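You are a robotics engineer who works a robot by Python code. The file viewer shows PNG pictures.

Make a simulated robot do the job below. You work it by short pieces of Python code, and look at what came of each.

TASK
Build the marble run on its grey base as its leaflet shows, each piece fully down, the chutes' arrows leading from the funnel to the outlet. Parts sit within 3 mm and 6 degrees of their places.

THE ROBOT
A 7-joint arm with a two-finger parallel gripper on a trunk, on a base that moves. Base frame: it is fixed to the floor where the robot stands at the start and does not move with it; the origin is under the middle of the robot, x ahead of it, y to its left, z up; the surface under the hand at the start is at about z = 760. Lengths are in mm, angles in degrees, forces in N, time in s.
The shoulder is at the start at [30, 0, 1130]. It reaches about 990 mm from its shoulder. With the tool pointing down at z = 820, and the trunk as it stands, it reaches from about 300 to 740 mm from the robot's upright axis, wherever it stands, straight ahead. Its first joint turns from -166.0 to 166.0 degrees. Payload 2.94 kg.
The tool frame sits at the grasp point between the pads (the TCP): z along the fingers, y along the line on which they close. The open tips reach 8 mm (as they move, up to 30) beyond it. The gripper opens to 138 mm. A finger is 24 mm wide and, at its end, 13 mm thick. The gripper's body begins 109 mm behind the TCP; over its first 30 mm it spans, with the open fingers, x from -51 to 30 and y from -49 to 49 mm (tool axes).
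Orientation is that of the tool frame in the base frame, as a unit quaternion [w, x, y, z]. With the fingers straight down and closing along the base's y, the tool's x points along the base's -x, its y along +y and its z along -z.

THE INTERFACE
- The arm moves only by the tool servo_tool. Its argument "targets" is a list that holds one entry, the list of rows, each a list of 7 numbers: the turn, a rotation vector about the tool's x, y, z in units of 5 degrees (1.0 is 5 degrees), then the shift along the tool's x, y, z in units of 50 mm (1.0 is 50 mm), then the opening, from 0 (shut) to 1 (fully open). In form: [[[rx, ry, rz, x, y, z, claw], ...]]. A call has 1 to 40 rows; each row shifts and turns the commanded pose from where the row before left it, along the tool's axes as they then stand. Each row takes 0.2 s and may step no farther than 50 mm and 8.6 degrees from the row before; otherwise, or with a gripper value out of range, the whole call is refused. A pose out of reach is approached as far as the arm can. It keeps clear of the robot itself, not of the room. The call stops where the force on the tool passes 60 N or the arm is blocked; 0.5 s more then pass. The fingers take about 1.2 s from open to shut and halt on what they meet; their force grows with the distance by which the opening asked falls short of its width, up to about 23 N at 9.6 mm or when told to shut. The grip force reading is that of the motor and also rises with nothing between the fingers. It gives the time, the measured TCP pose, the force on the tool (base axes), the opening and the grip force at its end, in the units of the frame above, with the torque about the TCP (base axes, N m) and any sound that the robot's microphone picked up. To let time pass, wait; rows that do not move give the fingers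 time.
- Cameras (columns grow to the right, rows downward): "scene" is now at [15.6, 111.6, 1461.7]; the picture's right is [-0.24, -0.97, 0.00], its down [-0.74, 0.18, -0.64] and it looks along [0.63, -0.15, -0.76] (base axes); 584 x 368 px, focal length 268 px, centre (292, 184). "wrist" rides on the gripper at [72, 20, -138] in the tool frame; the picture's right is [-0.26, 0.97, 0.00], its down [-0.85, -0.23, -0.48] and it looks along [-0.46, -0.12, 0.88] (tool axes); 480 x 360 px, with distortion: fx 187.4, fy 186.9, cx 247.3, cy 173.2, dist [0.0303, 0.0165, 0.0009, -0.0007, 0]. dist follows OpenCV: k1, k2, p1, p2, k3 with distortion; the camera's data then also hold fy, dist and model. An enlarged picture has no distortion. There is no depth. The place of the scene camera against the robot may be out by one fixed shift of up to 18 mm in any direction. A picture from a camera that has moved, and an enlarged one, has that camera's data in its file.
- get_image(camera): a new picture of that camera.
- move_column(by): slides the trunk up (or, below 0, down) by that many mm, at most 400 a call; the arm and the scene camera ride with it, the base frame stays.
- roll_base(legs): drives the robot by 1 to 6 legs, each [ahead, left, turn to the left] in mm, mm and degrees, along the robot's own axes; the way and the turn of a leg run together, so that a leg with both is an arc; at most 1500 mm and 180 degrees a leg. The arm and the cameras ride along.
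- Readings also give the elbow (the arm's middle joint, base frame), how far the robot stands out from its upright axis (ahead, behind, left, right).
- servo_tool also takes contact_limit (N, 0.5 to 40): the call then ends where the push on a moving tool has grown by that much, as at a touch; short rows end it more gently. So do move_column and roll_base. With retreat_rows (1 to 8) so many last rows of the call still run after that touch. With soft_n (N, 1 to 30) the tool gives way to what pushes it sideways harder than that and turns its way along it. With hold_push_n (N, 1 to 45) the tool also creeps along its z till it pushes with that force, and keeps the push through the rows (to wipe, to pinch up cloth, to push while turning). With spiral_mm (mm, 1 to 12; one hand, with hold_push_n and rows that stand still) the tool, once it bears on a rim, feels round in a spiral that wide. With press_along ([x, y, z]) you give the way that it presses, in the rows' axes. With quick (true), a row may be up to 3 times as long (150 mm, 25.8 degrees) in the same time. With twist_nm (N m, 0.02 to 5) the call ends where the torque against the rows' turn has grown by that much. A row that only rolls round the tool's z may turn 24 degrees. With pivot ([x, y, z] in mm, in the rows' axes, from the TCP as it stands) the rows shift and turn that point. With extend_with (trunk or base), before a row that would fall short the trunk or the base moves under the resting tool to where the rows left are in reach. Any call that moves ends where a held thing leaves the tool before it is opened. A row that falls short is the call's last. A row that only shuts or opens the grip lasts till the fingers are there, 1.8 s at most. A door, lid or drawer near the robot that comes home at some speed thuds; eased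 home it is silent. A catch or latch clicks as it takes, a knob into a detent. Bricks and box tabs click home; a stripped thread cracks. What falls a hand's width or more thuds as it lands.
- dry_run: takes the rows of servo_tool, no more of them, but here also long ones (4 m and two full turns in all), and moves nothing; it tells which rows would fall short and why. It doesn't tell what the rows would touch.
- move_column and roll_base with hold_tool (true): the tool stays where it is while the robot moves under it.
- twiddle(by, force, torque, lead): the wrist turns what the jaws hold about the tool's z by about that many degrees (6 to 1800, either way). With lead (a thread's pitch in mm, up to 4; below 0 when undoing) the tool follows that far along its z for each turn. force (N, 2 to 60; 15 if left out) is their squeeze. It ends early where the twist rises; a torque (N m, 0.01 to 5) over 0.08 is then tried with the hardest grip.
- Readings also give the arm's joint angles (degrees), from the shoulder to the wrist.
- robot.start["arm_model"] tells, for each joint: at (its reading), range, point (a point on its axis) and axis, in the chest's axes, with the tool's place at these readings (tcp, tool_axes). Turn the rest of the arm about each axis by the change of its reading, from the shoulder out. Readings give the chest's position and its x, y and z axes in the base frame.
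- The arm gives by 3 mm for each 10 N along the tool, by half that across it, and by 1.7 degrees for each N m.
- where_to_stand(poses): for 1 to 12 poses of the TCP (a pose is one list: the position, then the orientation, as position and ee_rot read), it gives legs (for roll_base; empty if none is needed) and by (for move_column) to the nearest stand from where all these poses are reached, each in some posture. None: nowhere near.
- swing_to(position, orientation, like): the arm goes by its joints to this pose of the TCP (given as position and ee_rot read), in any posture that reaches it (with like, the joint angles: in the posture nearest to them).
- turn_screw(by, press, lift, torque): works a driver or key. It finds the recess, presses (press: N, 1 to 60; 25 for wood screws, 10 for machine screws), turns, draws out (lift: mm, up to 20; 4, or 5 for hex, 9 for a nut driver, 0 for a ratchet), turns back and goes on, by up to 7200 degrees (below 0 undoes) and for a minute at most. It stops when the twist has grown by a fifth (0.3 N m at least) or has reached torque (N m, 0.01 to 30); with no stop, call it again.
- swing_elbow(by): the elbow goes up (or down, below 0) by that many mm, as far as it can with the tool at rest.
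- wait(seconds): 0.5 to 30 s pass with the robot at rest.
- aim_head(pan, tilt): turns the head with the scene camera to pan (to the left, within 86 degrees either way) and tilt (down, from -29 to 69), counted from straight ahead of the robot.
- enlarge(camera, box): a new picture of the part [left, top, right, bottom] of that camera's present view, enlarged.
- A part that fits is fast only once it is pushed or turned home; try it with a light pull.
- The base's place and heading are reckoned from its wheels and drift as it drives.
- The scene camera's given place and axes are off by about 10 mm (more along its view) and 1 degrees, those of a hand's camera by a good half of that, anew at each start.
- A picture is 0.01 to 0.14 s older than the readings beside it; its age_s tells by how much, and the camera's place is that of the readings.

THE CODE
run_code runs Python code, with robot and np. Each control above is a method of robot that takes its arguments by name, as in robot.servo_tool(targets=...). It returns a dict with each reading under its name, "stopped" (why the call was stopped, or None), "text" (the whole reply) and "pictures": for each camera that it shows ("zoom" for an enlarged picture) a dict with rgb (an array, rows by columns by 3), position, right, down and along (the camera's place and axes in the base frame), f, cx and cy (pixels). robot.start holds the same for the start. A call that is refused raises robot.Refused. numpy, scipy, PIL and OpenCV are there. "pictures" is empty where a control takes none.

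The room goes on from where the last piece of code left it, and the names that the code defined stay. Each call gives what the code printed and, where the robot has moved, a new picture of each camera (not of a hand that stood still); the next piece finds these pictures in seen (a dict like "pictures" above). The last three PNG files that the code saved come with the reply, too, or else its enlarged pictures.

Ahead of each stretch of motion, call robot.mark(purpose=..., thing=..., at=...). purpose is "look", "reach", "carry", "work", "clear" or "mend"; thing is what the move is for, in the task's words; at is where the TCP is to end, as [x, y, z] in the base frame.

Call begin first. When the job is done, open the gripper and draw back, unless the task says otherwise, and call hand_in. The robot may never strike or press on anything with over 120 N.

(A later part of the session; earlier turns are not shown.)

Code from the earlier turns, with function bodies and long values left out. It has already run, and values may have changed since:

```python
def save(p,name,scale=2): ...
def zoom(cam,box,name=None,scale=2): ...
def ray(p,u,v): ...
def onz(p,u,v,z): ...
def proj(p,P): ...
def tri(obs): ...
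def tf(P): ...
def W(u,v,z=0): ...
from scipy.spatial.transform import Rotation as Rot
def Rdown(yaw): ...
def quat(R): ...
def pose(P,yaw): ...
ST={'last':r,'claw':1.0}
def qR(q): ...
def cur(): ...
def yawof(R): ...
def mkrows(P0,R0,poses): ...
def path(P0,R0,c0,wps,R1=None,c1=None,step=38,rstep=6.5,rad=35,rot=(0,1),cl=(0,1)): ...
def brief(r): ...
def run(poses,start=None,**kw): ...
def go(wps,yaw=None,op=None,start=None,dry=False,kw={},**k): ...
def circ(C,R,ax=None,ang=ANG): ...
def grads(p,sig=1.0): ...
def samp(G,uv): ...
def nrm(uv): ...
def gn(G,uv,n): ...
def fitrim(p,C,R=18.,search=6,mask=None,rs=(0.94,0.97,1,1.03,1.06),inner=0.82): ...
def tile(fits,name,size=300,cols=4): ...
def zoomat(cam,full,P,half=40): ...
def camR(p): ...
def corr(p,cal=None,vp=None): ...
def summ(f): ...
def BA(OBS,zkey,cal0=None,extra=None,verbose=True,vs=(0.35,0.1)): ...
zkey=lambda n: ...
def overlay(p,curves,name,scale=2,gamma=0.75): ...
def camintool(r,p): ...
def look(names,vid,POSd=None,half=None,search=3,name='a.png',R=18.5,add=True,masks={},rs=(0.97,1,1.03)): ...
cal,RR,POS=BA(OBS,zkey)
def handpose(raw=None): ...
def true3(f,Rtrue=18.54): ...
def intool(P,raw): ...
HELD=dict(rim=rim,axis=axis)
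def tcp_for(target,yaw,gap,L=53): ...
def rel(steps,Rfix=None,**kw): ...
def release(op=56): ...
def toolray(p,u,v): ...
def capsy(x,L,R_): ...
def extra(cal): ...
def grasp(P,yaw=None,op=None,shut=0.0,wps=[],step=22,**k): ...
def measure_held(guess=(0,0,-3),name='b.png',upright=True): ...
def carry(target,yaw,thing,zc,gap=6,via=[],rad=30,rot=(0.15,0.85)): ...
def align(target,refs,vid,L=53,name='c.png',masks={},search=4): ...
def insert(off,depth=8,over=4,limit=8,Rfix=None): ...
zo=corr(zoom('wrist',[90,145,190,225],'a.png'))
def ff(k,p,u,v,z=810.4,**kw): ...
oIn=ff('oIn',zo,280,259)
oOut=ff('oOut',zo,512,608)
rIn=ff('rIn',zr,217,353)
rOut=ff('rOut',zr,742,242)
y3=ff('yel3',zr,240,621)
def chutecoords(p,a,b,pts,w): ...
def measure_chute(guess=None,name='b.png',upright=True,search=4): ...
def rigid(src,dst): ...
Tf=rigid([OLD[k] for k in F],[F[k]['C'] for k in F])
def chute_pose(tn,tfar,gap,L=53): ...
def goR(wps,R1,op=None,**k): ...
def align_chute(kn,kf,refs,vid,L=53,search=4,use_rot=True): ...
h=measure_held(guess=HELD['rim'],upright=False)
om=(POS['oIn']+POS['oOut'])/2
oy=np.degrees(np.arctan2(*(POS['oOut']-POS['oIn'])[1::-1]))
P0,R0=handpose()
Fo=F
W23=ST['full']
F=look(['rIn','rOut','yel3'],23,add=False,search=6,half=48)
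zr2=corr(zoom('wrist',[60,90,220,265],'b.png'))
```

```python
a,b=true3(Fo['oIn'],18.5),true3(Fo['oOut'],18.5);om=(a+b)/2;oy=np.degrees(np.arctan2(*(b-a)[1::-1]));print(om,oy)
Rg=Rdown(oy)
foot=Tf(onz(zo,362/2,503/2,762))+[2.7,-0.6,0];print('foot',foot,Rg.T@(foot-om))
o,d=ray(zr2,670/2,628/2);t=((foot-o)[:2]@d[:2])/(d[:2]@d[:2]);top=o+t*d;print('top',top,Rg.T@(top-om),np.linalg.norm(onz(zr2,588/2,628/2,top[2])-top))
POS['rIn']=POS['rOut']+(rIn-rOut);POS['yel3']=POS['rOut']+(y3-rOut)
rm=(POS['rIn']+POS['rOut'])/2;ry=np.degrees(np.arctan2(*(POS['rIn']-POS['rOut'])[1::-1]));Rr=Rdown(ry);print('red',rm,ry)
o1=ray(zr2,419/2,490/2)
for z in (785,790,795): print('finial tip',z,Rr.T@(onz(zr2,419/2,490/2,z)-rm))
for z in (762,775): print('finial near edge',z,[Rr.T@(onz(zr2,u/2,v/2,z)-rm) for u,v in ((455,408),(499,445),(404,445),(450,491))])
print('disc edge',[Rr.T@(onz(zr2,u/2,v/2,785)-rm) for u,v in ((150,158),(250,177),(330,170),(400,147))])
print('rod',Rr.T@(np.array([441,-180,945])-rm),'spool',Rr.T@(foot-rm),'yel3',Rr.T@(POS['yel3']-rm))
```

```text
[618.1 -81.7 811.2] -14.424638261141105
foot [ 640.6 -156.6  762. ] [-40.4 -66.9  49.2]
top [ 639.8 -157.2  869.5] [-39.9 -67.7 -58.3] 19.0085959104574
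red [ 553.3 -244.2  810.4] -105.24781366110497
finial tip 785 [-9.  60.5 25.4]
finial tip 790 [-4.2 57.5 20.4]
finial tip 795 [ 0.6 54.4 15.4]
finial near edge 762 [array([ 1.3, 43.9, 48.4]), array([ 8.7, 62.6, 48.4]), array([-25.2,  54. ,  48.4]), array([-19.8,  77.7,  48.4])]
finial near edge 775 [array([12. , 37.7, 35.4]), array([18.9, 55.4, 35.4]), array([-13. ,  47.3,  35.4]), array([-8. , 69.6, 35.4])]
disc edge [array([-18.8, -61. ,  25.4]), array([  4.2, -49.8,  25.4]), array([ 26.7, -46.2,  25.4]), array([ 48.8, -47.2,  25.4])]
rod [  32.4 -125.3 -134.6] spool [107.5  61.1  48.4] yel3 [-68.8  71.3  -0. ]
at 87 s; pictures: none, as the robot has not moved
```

```python
r=grasp(om-[0.8,0,12],yaw=oy)
H=measure_chute(((60,0,-12),(-60,0,-12)))
```

```text
t 89.3 pos [619.3 -81.8 800.3] yaw -14.48 tilt [0.01, 0.11] F [-0.2, -0.7, 0.6] M [-0.01, -0.02, 0.03] open 23.8 grip 22.4 stopped None
   mean force: [-0.03, -0.09, -0.02] | joint angles: [31.5, 46.1, 4.7, 103.3, -6.6, 30.8, -5.9] | joints allow a turn about the tool's z of: [230.0, -210.0]
cam in tool (array([  73.5,   19.9, -139. ]), [-19.82, -26.15, 102.7])
near [560.2 -65.7 811.1] R 18.31 res 0.03 n 117 d [-0.4  0.3]
far [675.4 -95.4 811.1] R 18.30 res 0.04 n 116 d [-1.4  0.8]
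hand [618.6 -81.1 799.1] yaw -14.53 [-0.01, -0.05] near [ 60.2  -0.  -10.6] far [-60.1   0.2 -10.5] len 120.30
at 89 s; pictures: scene, wrist, b.png
```

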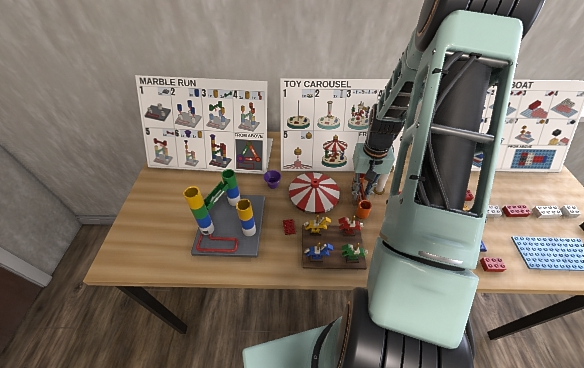

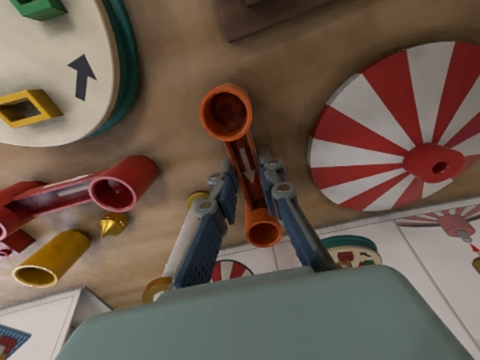

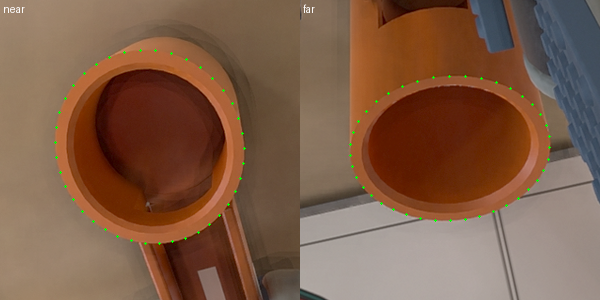

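```python
T,R=chute_pose(POS['B2'],POS['C2'],8);print(T,yawof(R),np.degrees(R[:2,2]))
robot.mark(purpose='carry',thing='orange chute',at=list(map(float,T-[0,0,16])))
P0,R0=handpose()
r=goR([[P0[0],P0[1],915],[620,120,980],[T[0],T[1],980],T],R,rad=28,step=36,rot=(0.25,0.8))
H=measure_chute(upright=False)
off,dy=align_chute('B2','C2',['A3'],24)
```

```text
[621.1 292.5 950.7] 15.369471922775462 [ 0. -0.]
t 93.1 pos [619.6 294.3 950.5] yaw 15.63 tilt [-0.02, 0.11] F [0.2, -0.3, -1.5] M [-0.05, -0.02, 0.0] open 23.8 grip 22.8 stopped None
   joint angles: [-2.0, 27.9, 19.9, 106.4, -12.4, 47.7, 14.8] | joints allow a turn about the tool's z of: [220.0, -230.0]
cam in tool (array([  74.2,   19.7, -140.2]), [-19.87, -26.03, 102.84])
near [559.9 278.2 961. ] R 18.47 res 0.03 n 119 d [-0.  0.]
far [675.8 310.5 960.9] R 18.51 res 0.06 n 111 d [0.1 0. ]
hand [617.9 294.3 950.4] yaw 15.48 [-0.02, 0.08] near [ 60.2  -0.  -10.4] far [-60.    0.2 -10.6] len 120.25
cam in tool (array([  74.2,   19.7, -140.2]), [-19.87, -26.03, 102.84])
A3 [591.6 391.9 945.3] R 18.41 res 0.04 n 115 d [-0.6 -0.1]
ref offsets [[-0.4  0.3 -0.6]]
near off [ 3.2 -1.7 -7.5] far off [ 1.9 -2.3 -7.7] dyaw -0.11 tilt [-0.04, 0.13]
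at 93 s; pictures: scene, wrist, a.png, b.png, c.png
```

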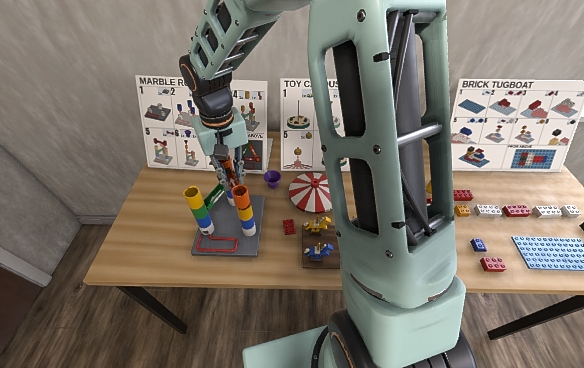

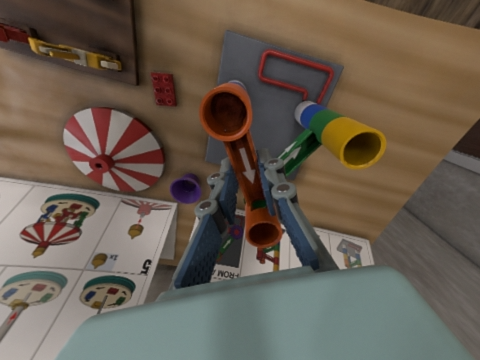

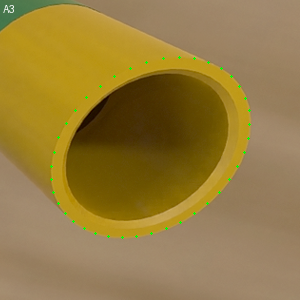

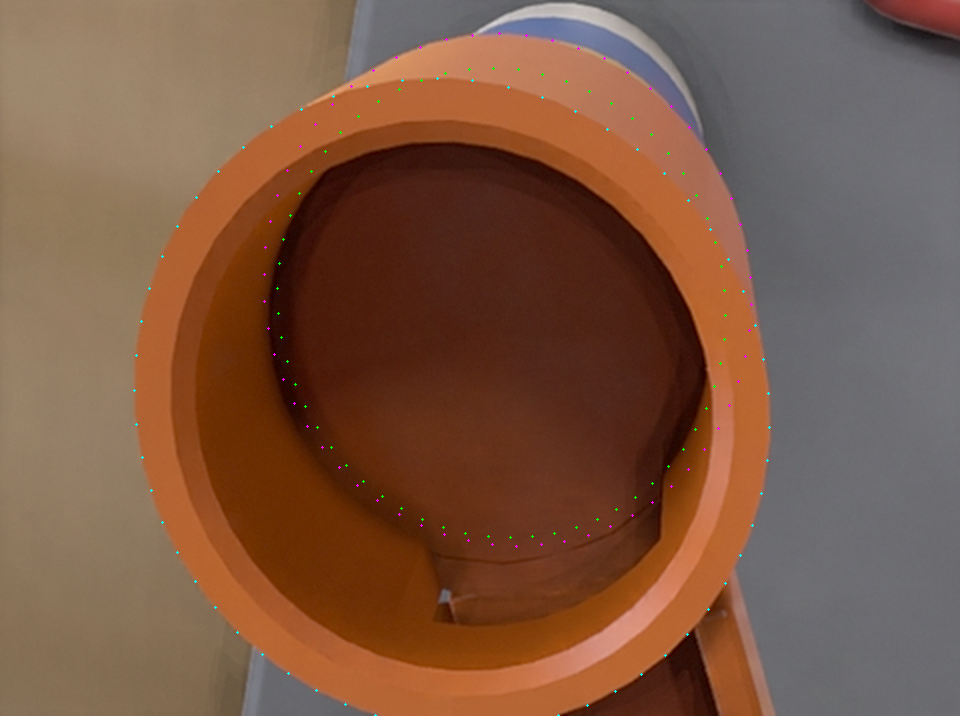

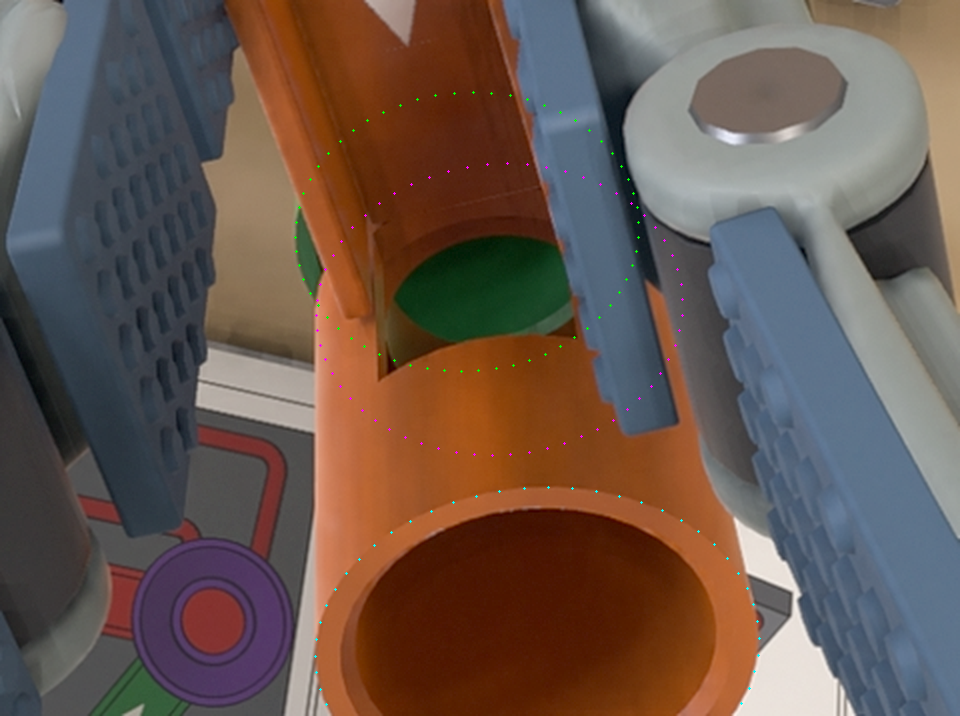

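```python
r=insert([2.2,-2.0,-7.6],over=5)
F=look(['A3'],25,add=False);H=measure_chute(upright=False)
print({k:true3(F[k],18.5) for k in F},{k:true3(H[k],18.5) for k in H})
s=zoom('scene',[175,155,270,235],'c.png')
```

```text
t 95.7 pos [623.1 290.8 935.1] yaw 15.63 tilt [-0.02, 0.11] F [-0.1, 0.3, -0.1] M [0.03, -0.02, 0.0] open 23.8 grip 22.1 stopped stopped in row 9: the force on the tool changed by as much as was asked; the commanded pose now lies on the row's line, as far along as the tool got
   joint angles: [-2.1, 29.8, 19.2, 106.5, -13.0, 45.7, 14.7] | joints allow a turn about the tool's z of: [220.0, -220.0] | stopped in row 9: the force on the tool changed by as much as was asked; the commanded pose now lies on the row's line, as far along as the tool got
went [  5.   -2.6 -15.6] expected 15.6
cam in tool (array([  72.7,   20. , -139.9]), [-19.98, -26.04, 102.77])
A3 [594.3 392.6 945.3] R 18.45 res 0.04 n 113 d [2.1 0.6]
cam in tool (array([  72.7,   20. , -139.9]), [-19.98, -26.04, 102.77])
near [565.  275.6 945.1] R 18.52 res 0.03 n 118 d [0.1 0. ]
far [680.6 308.  945.4] R 18.48 res 0.04 n 114 d [-0. -0.]
hand [622.9 291.8 934.8] yaw 15.55 [0.04, 0.14] near [ 60.2   0.  -10.6] far [-60.2   0.2 -10.4] len 120.31
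{'A3': array([594.5, 392.9, 944.9])} {'near': array([564.9, 275.6, 945.3]), 'far': array([680.8, 308. , 945.3])}
at 96 s; pictures: scene, wrist, a.png, b.png, c.png
```

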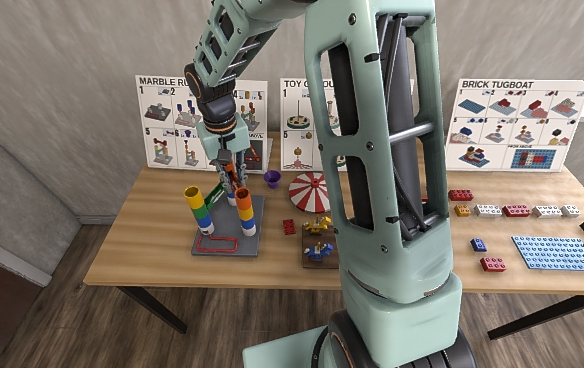

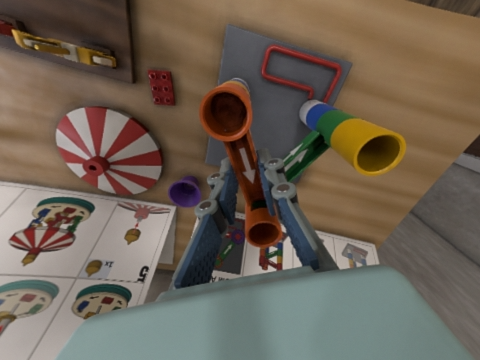

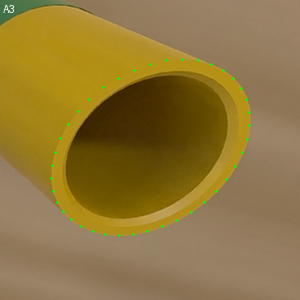

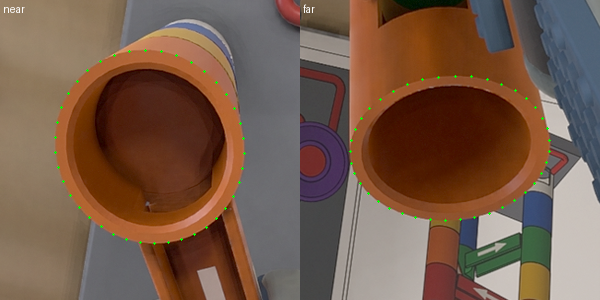

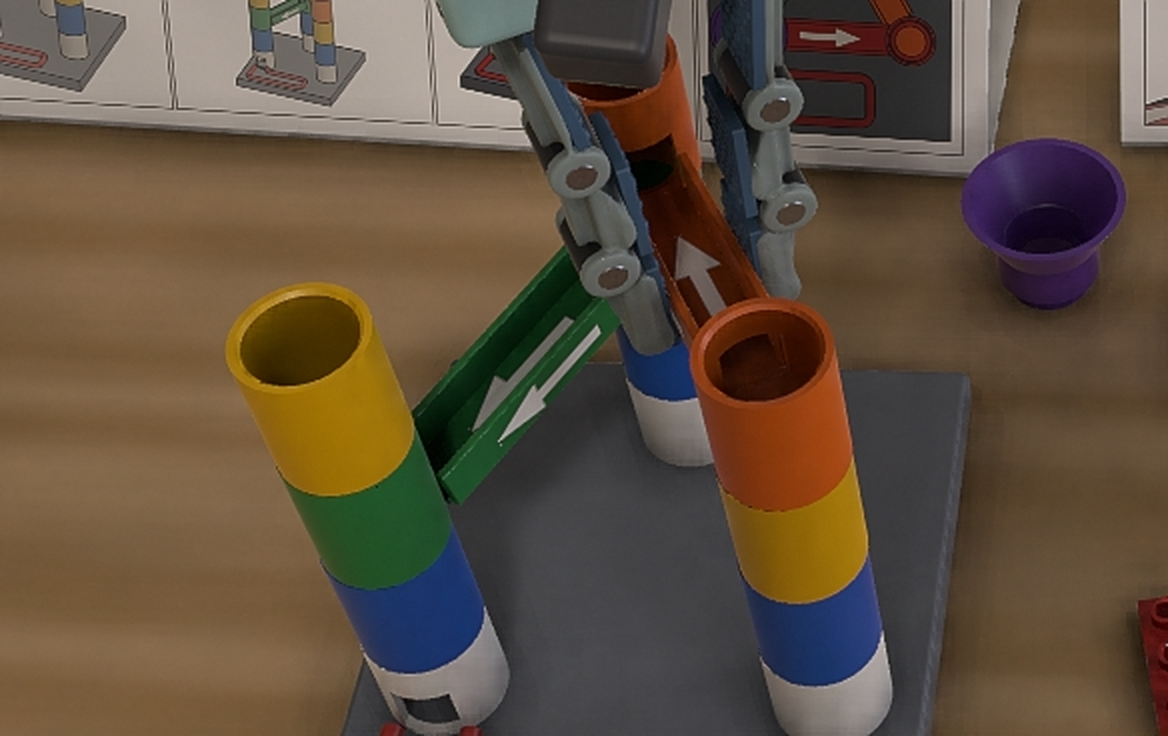

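```python
POS['A3']=F['A3']['C'].copy();POS['B3']=true3(H['near'],18.5);POS['C3']=true3(H['far'],18.5);POS['B3'][2]=POS['C3'][2]=945.3
zf3=corr(zoom('wrist',[150,160,230,220],'d.png'))
P0,R0=handpose()
robot.mark(purpose='clear',thing='orange chute',at=[float(P0[0]),float(P0[1]),1000])
release(42)
robot.mark(purpose='reach',thing='red chute',at=[float(rm[0]),float(rm[1]),798])
P0,R0=handpose()
r=go([[P0[0],P0[1],1008],[590,60,1005],[rm[0]+3,rm[1]+8,950],[rm[0],rm[1],850]],yaw=ry,op=38,rot=(0.1,0.88),cl=(0.2,0.7),start=(P0,R0),rad=32,rstep=7)
F=look(['rIn','rOut'],26,add=False,search=8,half=48)
print({k:true3(F[k],18.5) for k in F},handpose()[0],yawof(handpose()[1]))
zr3=corr(zoom('wrist',[160,70,360,240],'b.png'))
```

```text
t 96.7 pos [623.1 290.8 935.1] yaw 15.63 tilt [-0.02, 0.11] F [-0.4, 0.5, -0.2] M [-0.01, -0.05, 0.04] open 42.2 grip 0.0 stopped None
   mean force: [0.27, 0.27, 0.22] | joint angles: [-2.1, 29.8, 19.2, 106.5, -13.0, 45.7, 14.7] | joints allow a turn about the tool's z of: [220.0, -220.0]
t 102.0 pos [ 553.1 -246.2  851.4] yaw -105.11 tilt [-0.11, -0.23] F [0.4, -0.4, -0.8] M [0.0, 0.01, 0.01] open 38.0 grip 0.1 stopped None
   joint angles: [37.8, 45.0, -12.8, 94.6, 13.1, 41.8, 50.6] | joints allow a turn about the tool's z of: [150.0, -270.0]
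cam in tool (array([  73.1,   18.5, -139.5]), [-19.87, -26.1, 102.73])
rIn [ 540.1 -301.4  810.4] R 18.43 res 0.06 n 108 d [2.5 0.6]
rOut [ 571.1 -185.7  810.4] R 18.40 res 0.03 n 119 d [2.  0.7]
{'rIn': array([ 539.9, -301.9,  809.7]), 'rOut': array([ 571. , -185.8,  809.4])} [ 552.5 -245.6  850.7] -105.17586693395796
at 102 s; pictures: scene, wrist, d.png, a.png, b.png
```

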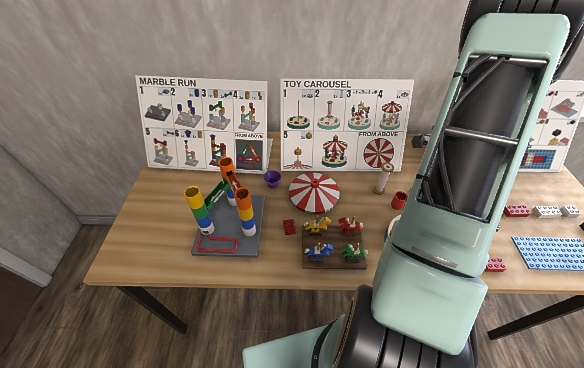

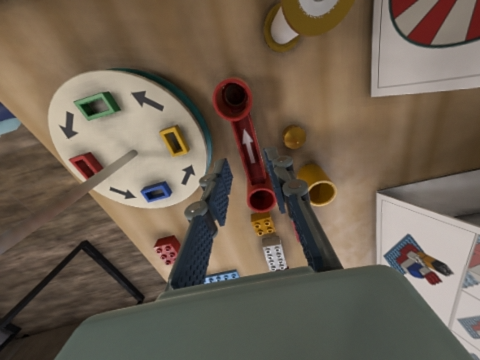

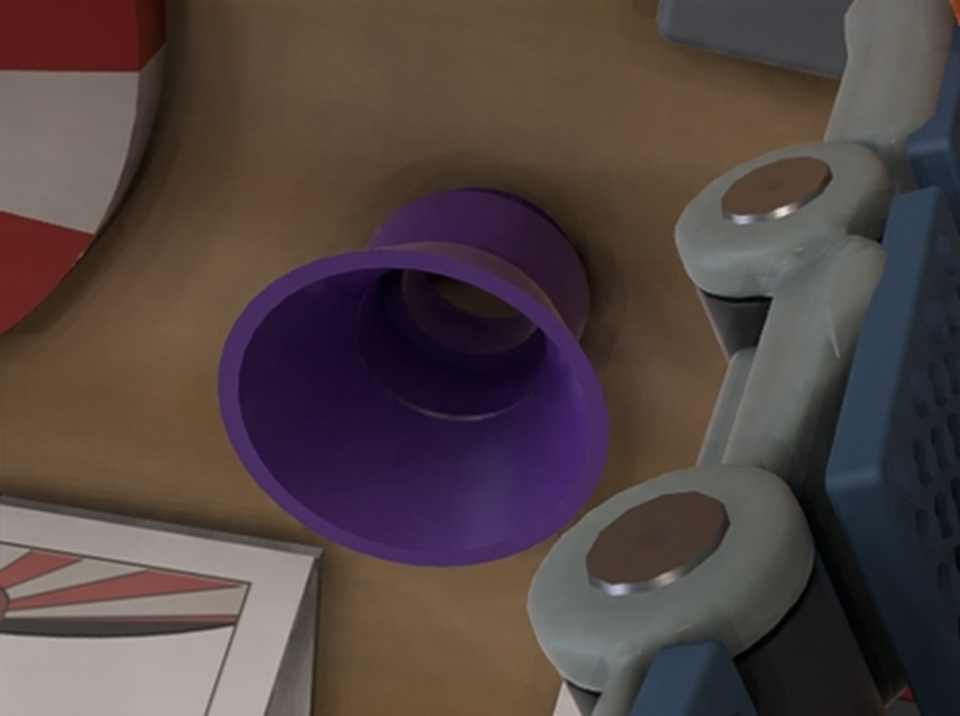

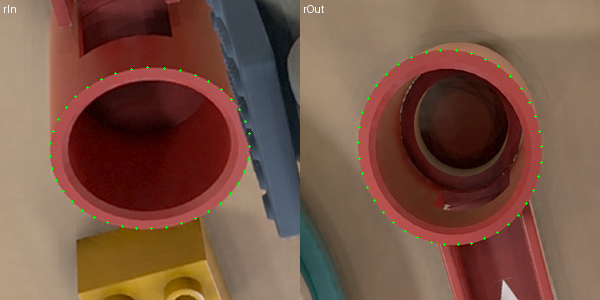

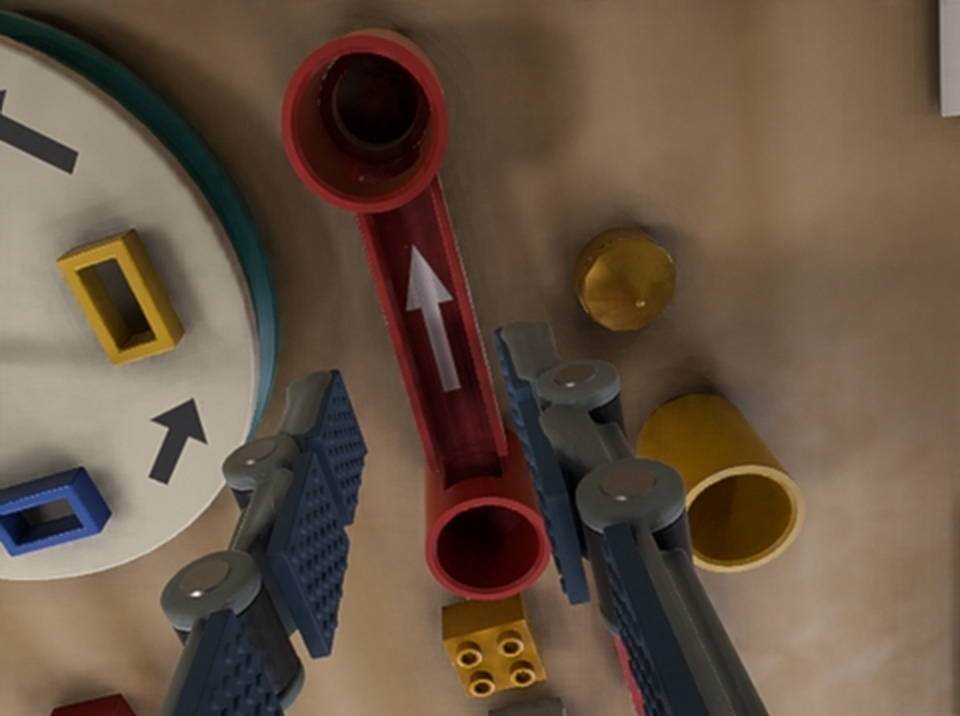

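```python
a,b=true3(F['rIn'],18.5),true3(F['rOut'],18.5);rm=(a+b)/2;ry=np.degrees(np.arctan2(*(a-b)[1::-1]));Rr=Rdown(ry);print(rm,ry)
fin=[Rr.T@(onz(zr3,u/2,v/2,775)-rm) for u,v in ((576,280),(677,285),(627,331))];print('finial',fin)
disc=[Rr.T@(onz(zr3,u/2,v/2,z)-rm) for u,v,z in ((260,345,785),(250,280,785),(279,320,770),(262,250,770))];print('disc',disc)
f=ff('yel3',zr3,738,517);POS['yel3']=f
ok=min(q[1] for q in fin)>39 and max(q[1] for q in disc)<-39;print(ok)
if ok:
    r=grasp(rm-[0,0,11],yaw=ry)
    H=measure_chute(((60,0,-11),(-60,0,-11)))
```

```text
[ 555.4 -243.8  809.6] -105.0122360006932
finial [array([ 1.1, 42.8, 34.6]), array([-8.1, 70.7, 34.6]), array([-18.4,  54.7,  34.6])]
disc [array([  9.7, -48.7,  24.6]), array([ 28.4, -44.5,  24.6]), array([ 10.7, -45.1,  39.6]), array([ 32.1, -42.4,  39.6])]
yel3 [ 606.9 -327.   810.4] R 17.33 res 0.15 [ 607.7 -337.2  798.4]
True
t 104.0 pos [ 554.1 -243.3  800.5] yaw -105.11 tilt [0.25, 0.05] F [-0.2, -0.4, 0.1] M [-0.01, 0.01, 0.0] open 24.2 grip 22.9 stopped None
   mean force: [0.25, -0.07, 0.15] | joint angles: [39.1, 50.7, -11.0, 93.9, 14.9, 36.7, 49.2] | joints allow a turn about the tool's z of: [150.0, -280.0]
cam in tool (array([  72.3,   19.4, -138.8]), [-19.94, -25.89, 102.77])
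near [ 570.5 -185.6  810.1] R 18.44 res 0.03 n 120 d [0.3 0.2]
far [ 539.2 -301.8  809.7] R 18.55 res 0.06 n 117 d [ 0.3 -0.2]
hand [ 554.7 -243.7  798.9] yaw -105.15 [0.34, 0.07] near [ 60.2   0.1 -10.5] far [-59.7   0.4 -11.4] len 119.92
at 104 s; pictures: scene, wrist, b.png
```

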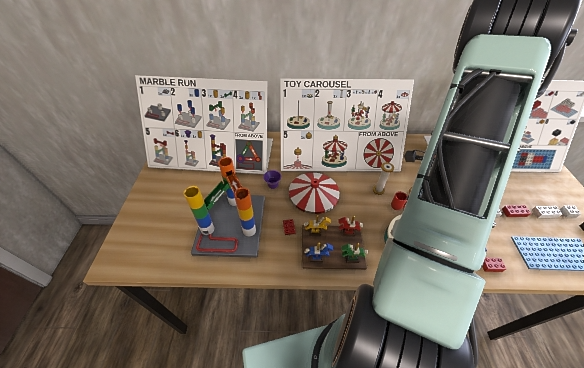

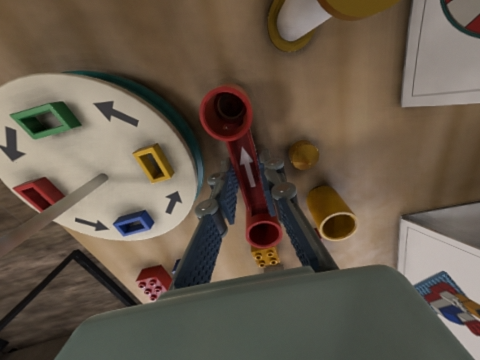

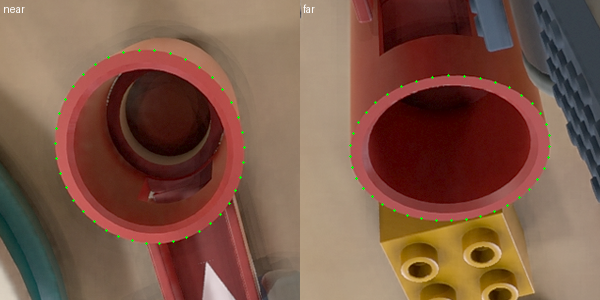

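```python
Fy=look(['yel3'],27,add=False,search=5,half=44);POS['yel3']=Fy['yel3']['C'].copy();print(true3(Fy['yel3'],18.5))
def goRz(wps,R1,dyaw,op=None,rot=(0,1),rstep=8,**k):
    P0,R0=handpose();Rz=lambda a:Rot.from_euler('z',a,degrees=True).as_matrix()
    dy=yawof(R1)-yawof(R0);dy+=360*np.round((dyaw-dy)/360)
    res=Rot.from_matrix((Rz(dy)@R0).T@R1).as_rotvec()
    # time the path with a stand-in turn of the same pace
    ps=path(P0,R0,ST['claw'],wps,Rz(90)@R0,None if op is None else op/138.,rot=rot,rstep=rstep*90/abs(dy),**k)
    out=[]
    for P,Rq,c in ps:
        a=np.degrees(Rot.from_matrix(Rq@R0.T).magnitude())/90
        out.append((P,Rz(a*dy)@R0@Rot.from_rotvec(res*a).as_matrix(),c))
    return out,(P0,R0)
T,R=chute_pose(POS['B3'],POS['A3'],8);print(T,yawof(R),np.degrees(R[:2,2]))
P0,R0=handpose()
ps,st=goRz([[P0[0],P0[1],965],[585,-60,1025],[T[0],T[1],1025],T],R,181,rot=(0.17,0.92),rad=30,step=36)
print(len(ps),robot.dry_run(targets=[mkrows(*st,ps)])['text'])
robot.mark(purpose='carry',thing='red chute',at=list(map(float,T-[0,0,16])))
r=run(ps,st)
H=measure_chute(upright=False)
off,dy=align_chute('B3','A3',['C3'],28)
```

```text
cam in tool (array([  72.3,   19.4, -138.8]), [-19.94, -25.89, 102.77])
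yel3 [ 606.7 -327.2  810.4] R 17.46 res 0.13 n 82 d [-0.2 -0.2]
[ 607.4 -336.7  802.3]
[579.8 334.3 995.3] 75.7715304612782 [-0.3 -0.1]
33 every row is in reach
t 111.0 pos [582.  335.1 995.8] yaw 75.46 tilt [-0.37, 0.29] F [0.3, 0.5, 0.4] M [-0.01, 0.05, -0.02] open 24.2 grip 23.0 stopped None
   joint angles: [1.4, 23.2, 31.2, 107.5, -14.2, 53.5, -36.9] | joints allow a turn about the tool's z of: [230.0, -170.0]
cam in tool (array([  73.9,   18.9, -139.7]), [-19.79, -25.81, 102.83])
near [ 566.3  275.1 1005.5] R 18.48 res 0.03 n 120 d [-0. -0.]
far [ 596.5  391.2 1006.3] R 18.47 res 0.06 n 117 d [ 0.  -0.1]
hand [581.6 333.4 994.9] yaw 75.36 [-0.49, 0.13] near [ 60.2   0.1 -10.4] far [-59.9   0.3 -11.1] len 120.12
cam in tool (array([  73.9,   18.9, -139.7]), [-19.79, -25.81, 102.83])
C3 [680.8 305.7 945.3] R 18.45 res 0.05 n 116 d [-0.  -2.3]
ref offsets [[ 0.2 -2.3 -0.3]]
near off [-1.3 -2.1 -7. ] far off [-2.1 -1.4 -7.8] dyaw 0.45 tilt [-0.15, 0.2]
at 111 s; pictures: scene, wrist, a.png, b.png, c.png
```

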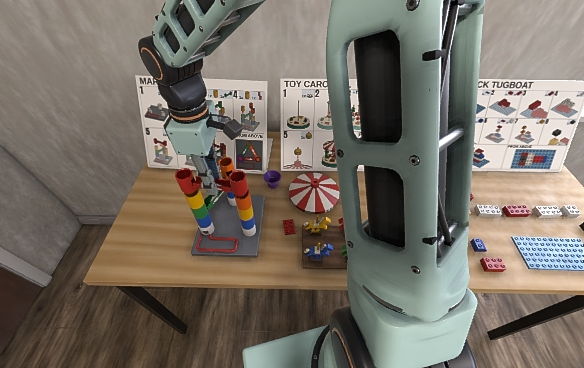

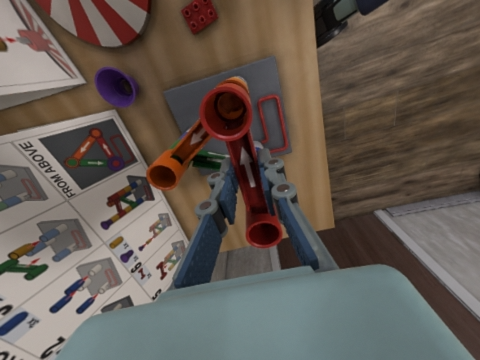

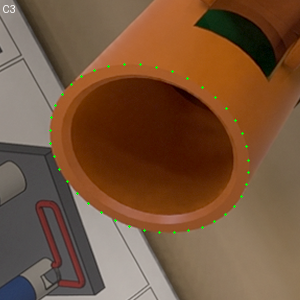

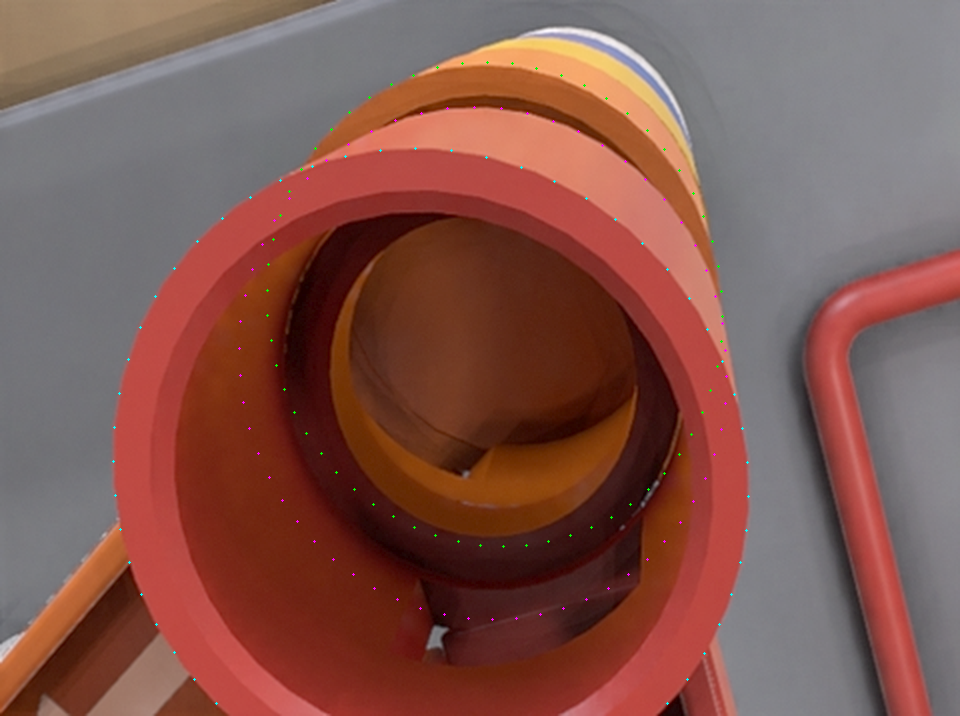

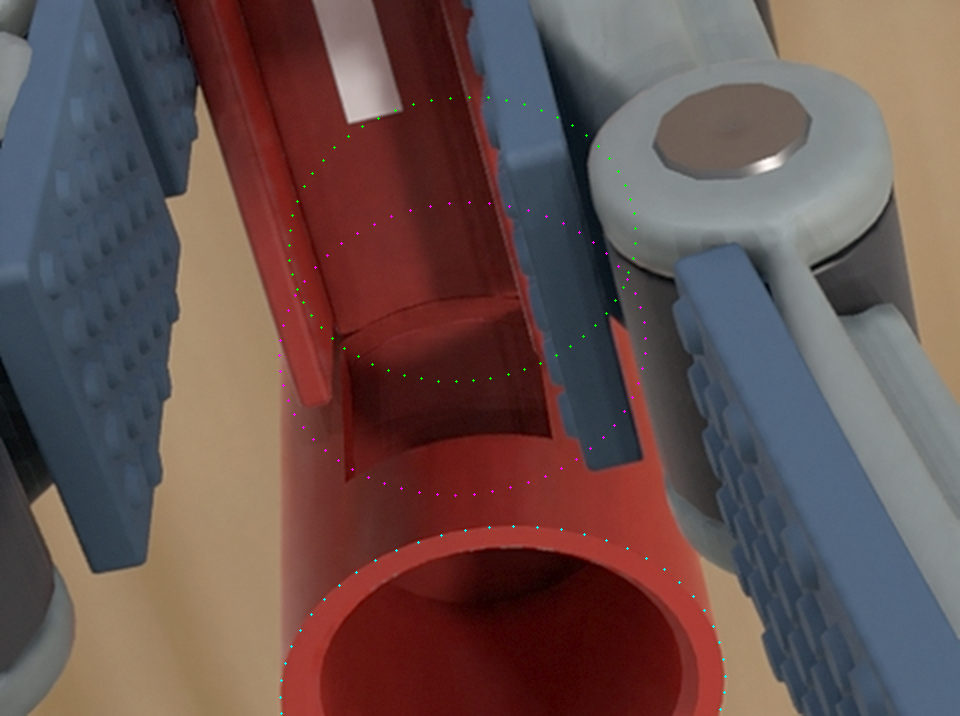

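```python
P0,R0=handpose()
r=insert([-1.7,-1.6,-7.4],over=5,Rfix=Rot.from_euler('z',0.45,degrees=True).as_matrix()@R0)
F=look(['C3'],29,add=False);H=measure_chute(upright=False)
print({k:true3(F[k],18.5) for k in F},{k:true3(H[k],18.5) for k in H})
zf4=corr(zoom('wrist',[75,55,155,115],'d.png'))
s=zoom('scene',[165,150,275,240],'c.png')
```

```text
t 113.6 pos [579.7 331.7 980.2] yaw 76.03 tilt [-0.36, -0.28] F [0.4, 0.1, 0.6] M [0.02, -0.02, -0.01] open 24.2 grip 22.6 stopped stopped in row 9: the force on the tool changed by as much as was asked; the commanded pose now lies on the row's line, as far along as the tool got
   joint angles: [0.5, 24.5, 30.5, 108.5, -15.6, 51.8, -36.1] | joints allow a turn about the tool's z of: [270.0, -170.0] | stopped in row 9: the force on the tool changed by as much as was asked; the commanded pose now lies on the row's line, as far along as the tool got
went [ -2.7  -0.3 -15.4] expected 15.4
cam in tool (array([  71.2,   19.7, -139.9]), [-19.95, -25.77, 102.82])
C3 [679.5 306.5 945.3] R 18.44 res 0.04 n 119 d [-1.3 -1.5]
cam in tool (array([  71.2,   19.7, -139.9]), [-19.95, -25.77, 102.82])
near [564.2 274.7 990.4] R 18.47 res 0.03 n 118 d [-0.1 -0.1]
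far [593.4 391.4 990.2] R 18.48 res 0.03 n 119 d [0.1 0.1]
hand [578.9 333.1 979.6] yaw 75.97 [-0.55, -0.33] near [ 60.3   0.2 -10.2] far [-60.2   0.2 -11. ] len 120.45
{'C3': array([680. , 306.7, 944.8])} {'near': array([564.3, 274.7, 990.2]), 'far': array([593.5, 391.5, 990.1])}
at 114 s; pictures: scene, wrist, b.png, d.png, c.png
```

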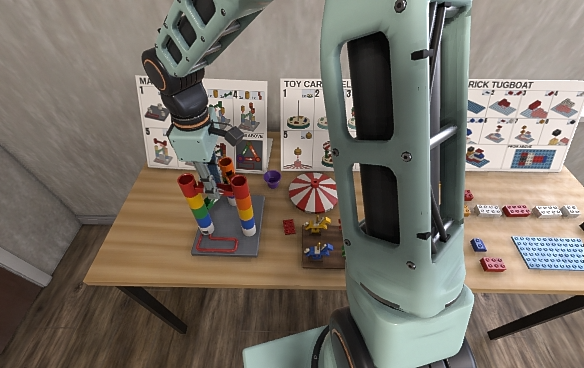

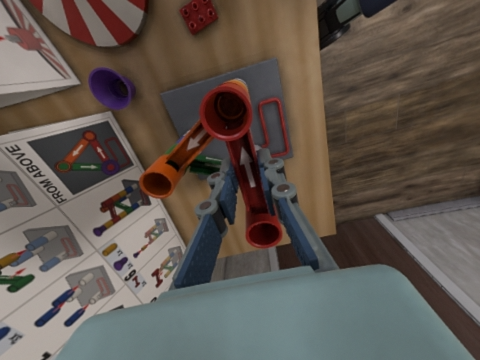

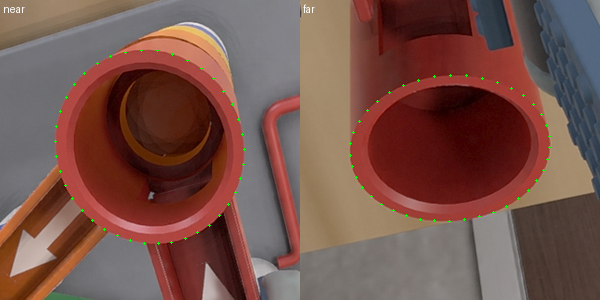

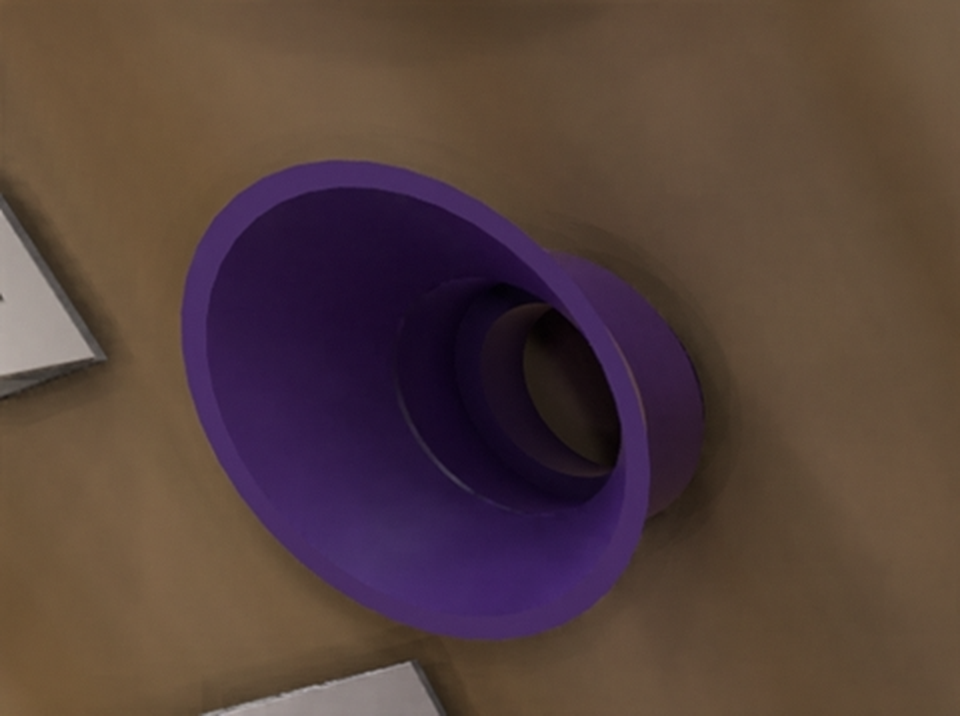

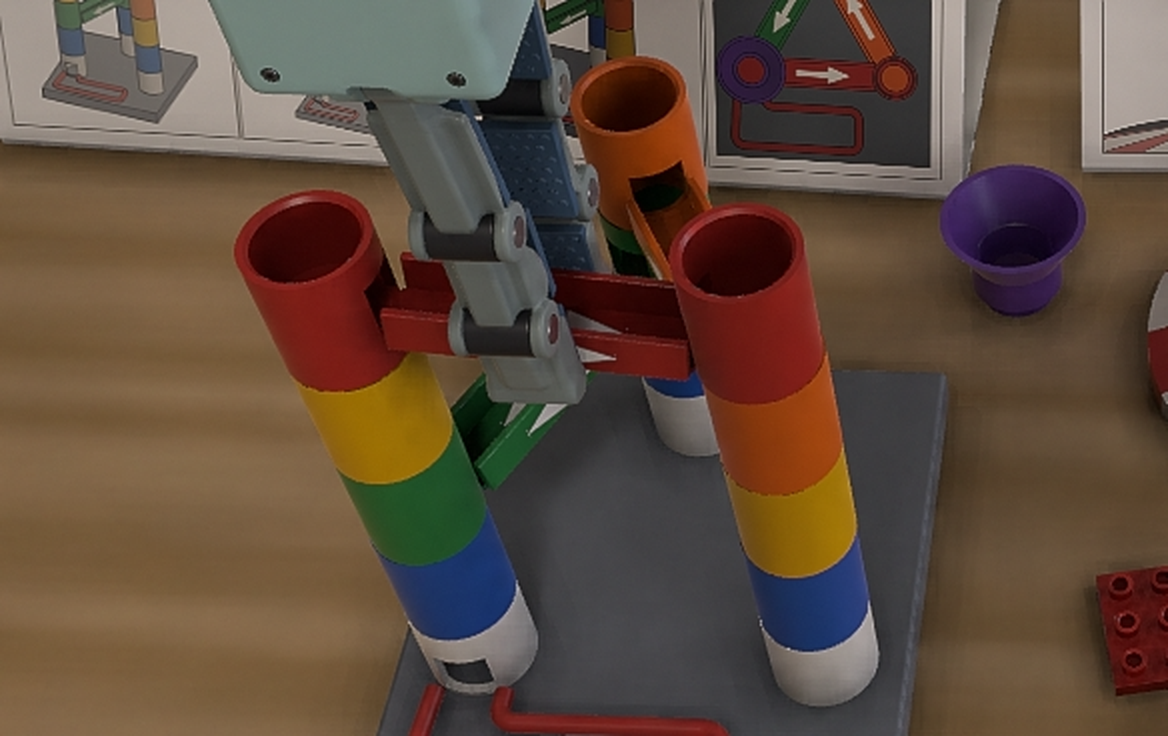

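```python
POS['B4']=true3(H['near'],18.5);POS['A4']=true3(H['far'],18.5);POS['A4'][2]=POS['B4'][2]=990.3;POS['C3']=F['C3']['C'].copy()
b=np.array([606.5,-328.4,810.2]);Ry=Rdown(45)
print('brick corners',[Ry.T@(onz(zr2,u/2,v/2,z)+[2,0.7,0]-b) for u,v,z in ((203,504,758),(167,462,758),(165,540,778),(110,476,778))],'finial',Ry.T@(np.array([609.7,-261.4,790])-b),'leaflet corner',Ry.T@(onz(zr2,345/2,679/2,758)-b))
P0,R0=handpose()
robot.mark(purpose='clear',thing='red chute',at=[float(P0[0]),float(P0[1]),1045])
release(42)
robot.mark(purpose='reach',thing='third yellow tube',at=list(map(float,b-[0,0,2])))
P0,R0=handpose()
r=grasp(b-[0,0,2],yaw=45,op=58,wps=[[P0[0],P0[1],1052],[590,170,1045],[606,-230,985],[b[0],b[1],905]],step=36,rad=32,rot=(0.15,0.75),cl=(0.15,0.6))
h=measure_held()
```

```text
brick corners [array([ 49.5, -17.3,  52.2]), array([59.7,  1.1, 52.2]), array([ 47.9, -17. ,  32.2]), array([61.5, 10.1, 32.2])] finial [-49.6  45.1  20.2] leaflet corner [   4.1 -109.6   52.2]
t 114.6 pos [579.7 331.8 980.2] yaw 76.03 tilt [-0.36, -0.28] F [0.8, 0.0, -0.6] M [-0.01, 0.01, 0.01] open 41.8 grip 0.1 stopped None
   mean force: [-0.04, -0.16, 0.04] | joint angles: [0.5, 24.5, 30.5, 108.5, -15.6, 51.7, -36.1] | joints allow a turn about the tool's z of: [270.0, -170.0]
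t 121.0 pos [ 608.3 -328.3  804.4] yaw 45.39 tilt [-0.26, 0.02] F [0.4, -0.4, 1.1] M [0.01, 0.0, 0.0] open 36.1 grip 23.2 stopped None
   mean force: [0.01, 0.02, -0.18] | joint angles: [52.7, 62.5, 7.1, 66.0, -8.0, 52.1, -87.6] | joints allow a turn about the tool's z of: [290.0, -100.0]
cam in tool (array([  73.7,   20.1, -139.6]), [-19.97, -26.09, 102.78])
held [ 606.4 -329.3  806.8] R 18.87 res 0.04 n 115 d [-0.6 -1. ]
hand [ 607.  -328.3  803.8] yaw 45.29 [-0.17, 0.05] rim in tool [ 2.7  0.1 -5.8]
at 121 s; pictures: scene, wrist, b.png
```

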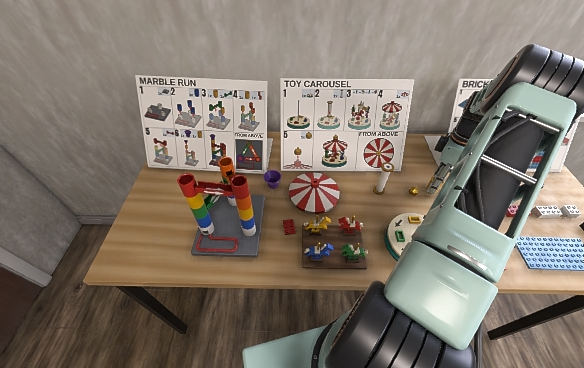

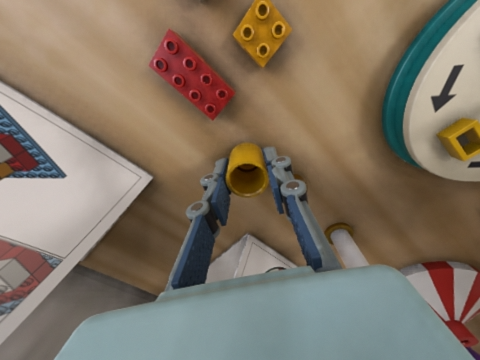

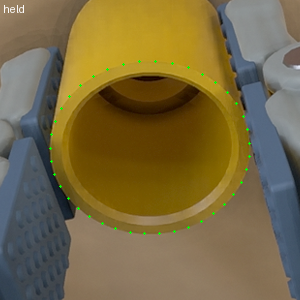

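```python
T=tcp_for(POS['A4'],45,8);P0,R0=handpose()
robot.mark(purpose='carry',thing='third yellow tube',at=list(map(float,T-[0,0,16])))
r=go([[P0[0],P0[1],935],[600,-90,1030],[597,150,1070],[T[0],T[1],1070],T],yaw=45,rad=30,start=(P0,R0))
off,F=align(POS['A4'],['B4','C3'],30)
```

```text
t 126.6 pos [ 596.7  392.  1048.4] yaw 44.82 tilt [0.38, 0.28] F [0.5, 0.6, -0.2] M [-0.01, -0.02, 0.0] open 36.1 grip 23.1 stopped None
   joint angles: [-8.6, 24.3, 27.4, 95.0, -12.2, 63.4, -3.3] | joints allow a turn about the tool's z of: [190.0, -210.0]
cam in tool (array([  71.6,   19.5, -139.7]), [-19.77, -25.87, 102.76])
B4 [563.6 274.9 990.3] R 18.36 res 0.03 n 117 d [-0.6  0.2]
C3 [679.1 306.4 945.3] R 18.45 res 0.06 n 116 d [-0.4 -0.1]
ref offsets [[-0.3 -0.3 -1.6]
 [ 0.  -0.2 -0.7]]
cam in tool (array([  71.6,   19.5, -139.7]), [-19.77, -25.87, 102.76])
held [ 594.7  390.9 1053.4] R 18.54 res 0.03 n 119 d [ 0. -0.]
hand [ 596.7  392.8 1047.6] yaw 44.77 [0.26, 0.16] rim in tool [ 2.9  0.1 -6.1]
offset [ -1.7   0.3 -11.5] tube tilt [0.43, 0.11]
at 127 s; pictures: scene, wrist, a.png, b.png, c.png
```

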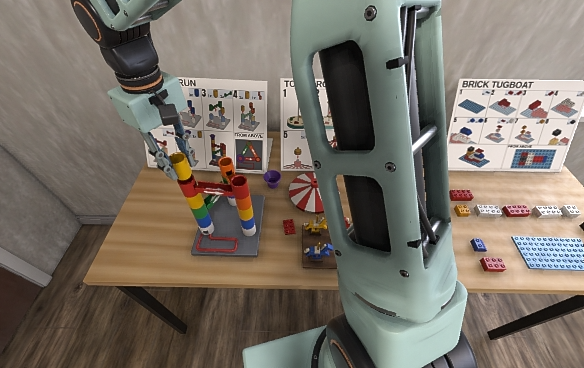

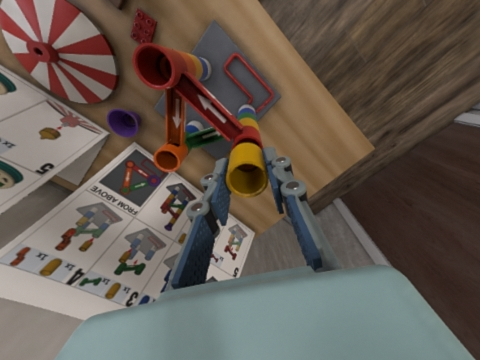

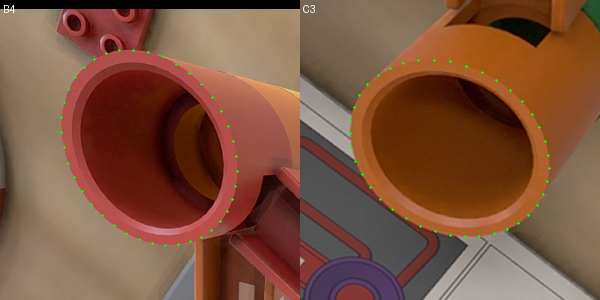

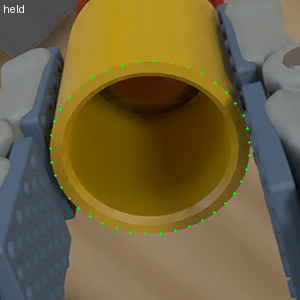

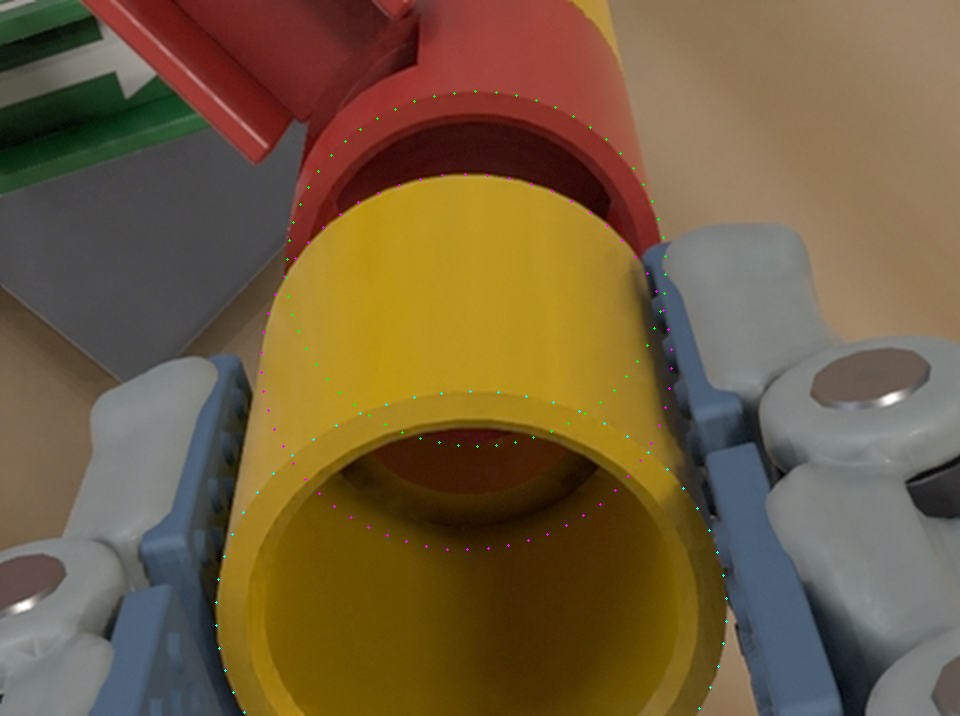

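```python
r=insert([-1.7,-0.1,-11.0],over=5)
F=look(['B4','C3'],31,add=False);h=measure_held(guess=HELD['rim'],upright=False)
print([true3(F[k],18.5) for k in F],true3(h,18.5))
zf5=corr(zoom('wrist',[80,95,160,155]))
z=zoom('wrist',[210,105,290,165],'c.png')
```

```text
t 129.4 pos [ 595.6  392.3 1029.1] yaw 44.82 tilt [0.38, 0.28] F [-0.3, 0.8, 0.2] M [0.02, -0.01, 0.04] open 36.1 grip 22.3 stopped stopped in row 10: the force on the tool changed by as much as was asked; the commanded pose now lies on the row's line, as far along as the tool got
   joint angles: [-7.5, 25.7, 28.9, 96.8, -13.8, 60.7, -1.9] | joints allow a turn about the tool's z of: [190.0, -210.0] | stopped in row 10: the force on the tool changed by as much as was asked; the commanded pose now lies on the row's line, as far along as the tool got
went [ -2.4   1.3 -18.8] expected 19.0
cam in tool (array([  71.8,   20.6, -140.3]), [-19.89, -25.69, 102.68])
B4 [562.6 276.2 990.3] R 18.38 res 0.03 n 119 d [-1.7  1.5]
C3 [677.9 308.1 945.3] R 18.45 res 0.06 n 117 d [-1.6  1.5]
cam in tool (array([  71.8,   20.6, -140.3]), [-19.89, -25.69, 102.68])
held [ 592.4  392.2 1034.9] R 18.47 res 0.06 n 119 d [0.2 0.1]
hand [ 594.4  394.1 1028.8] yaw 44.90 [0.14, 0.26] rim in tool [ 2.5  0.  -5.8]
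[array([562.9, 275.7, 989.1]), array([678.3, 308. , 944.7])] [ 592.6  392.3 1034.7]
at 129 s; pictures: scene, wrist, a.png, b.png, c.png
```

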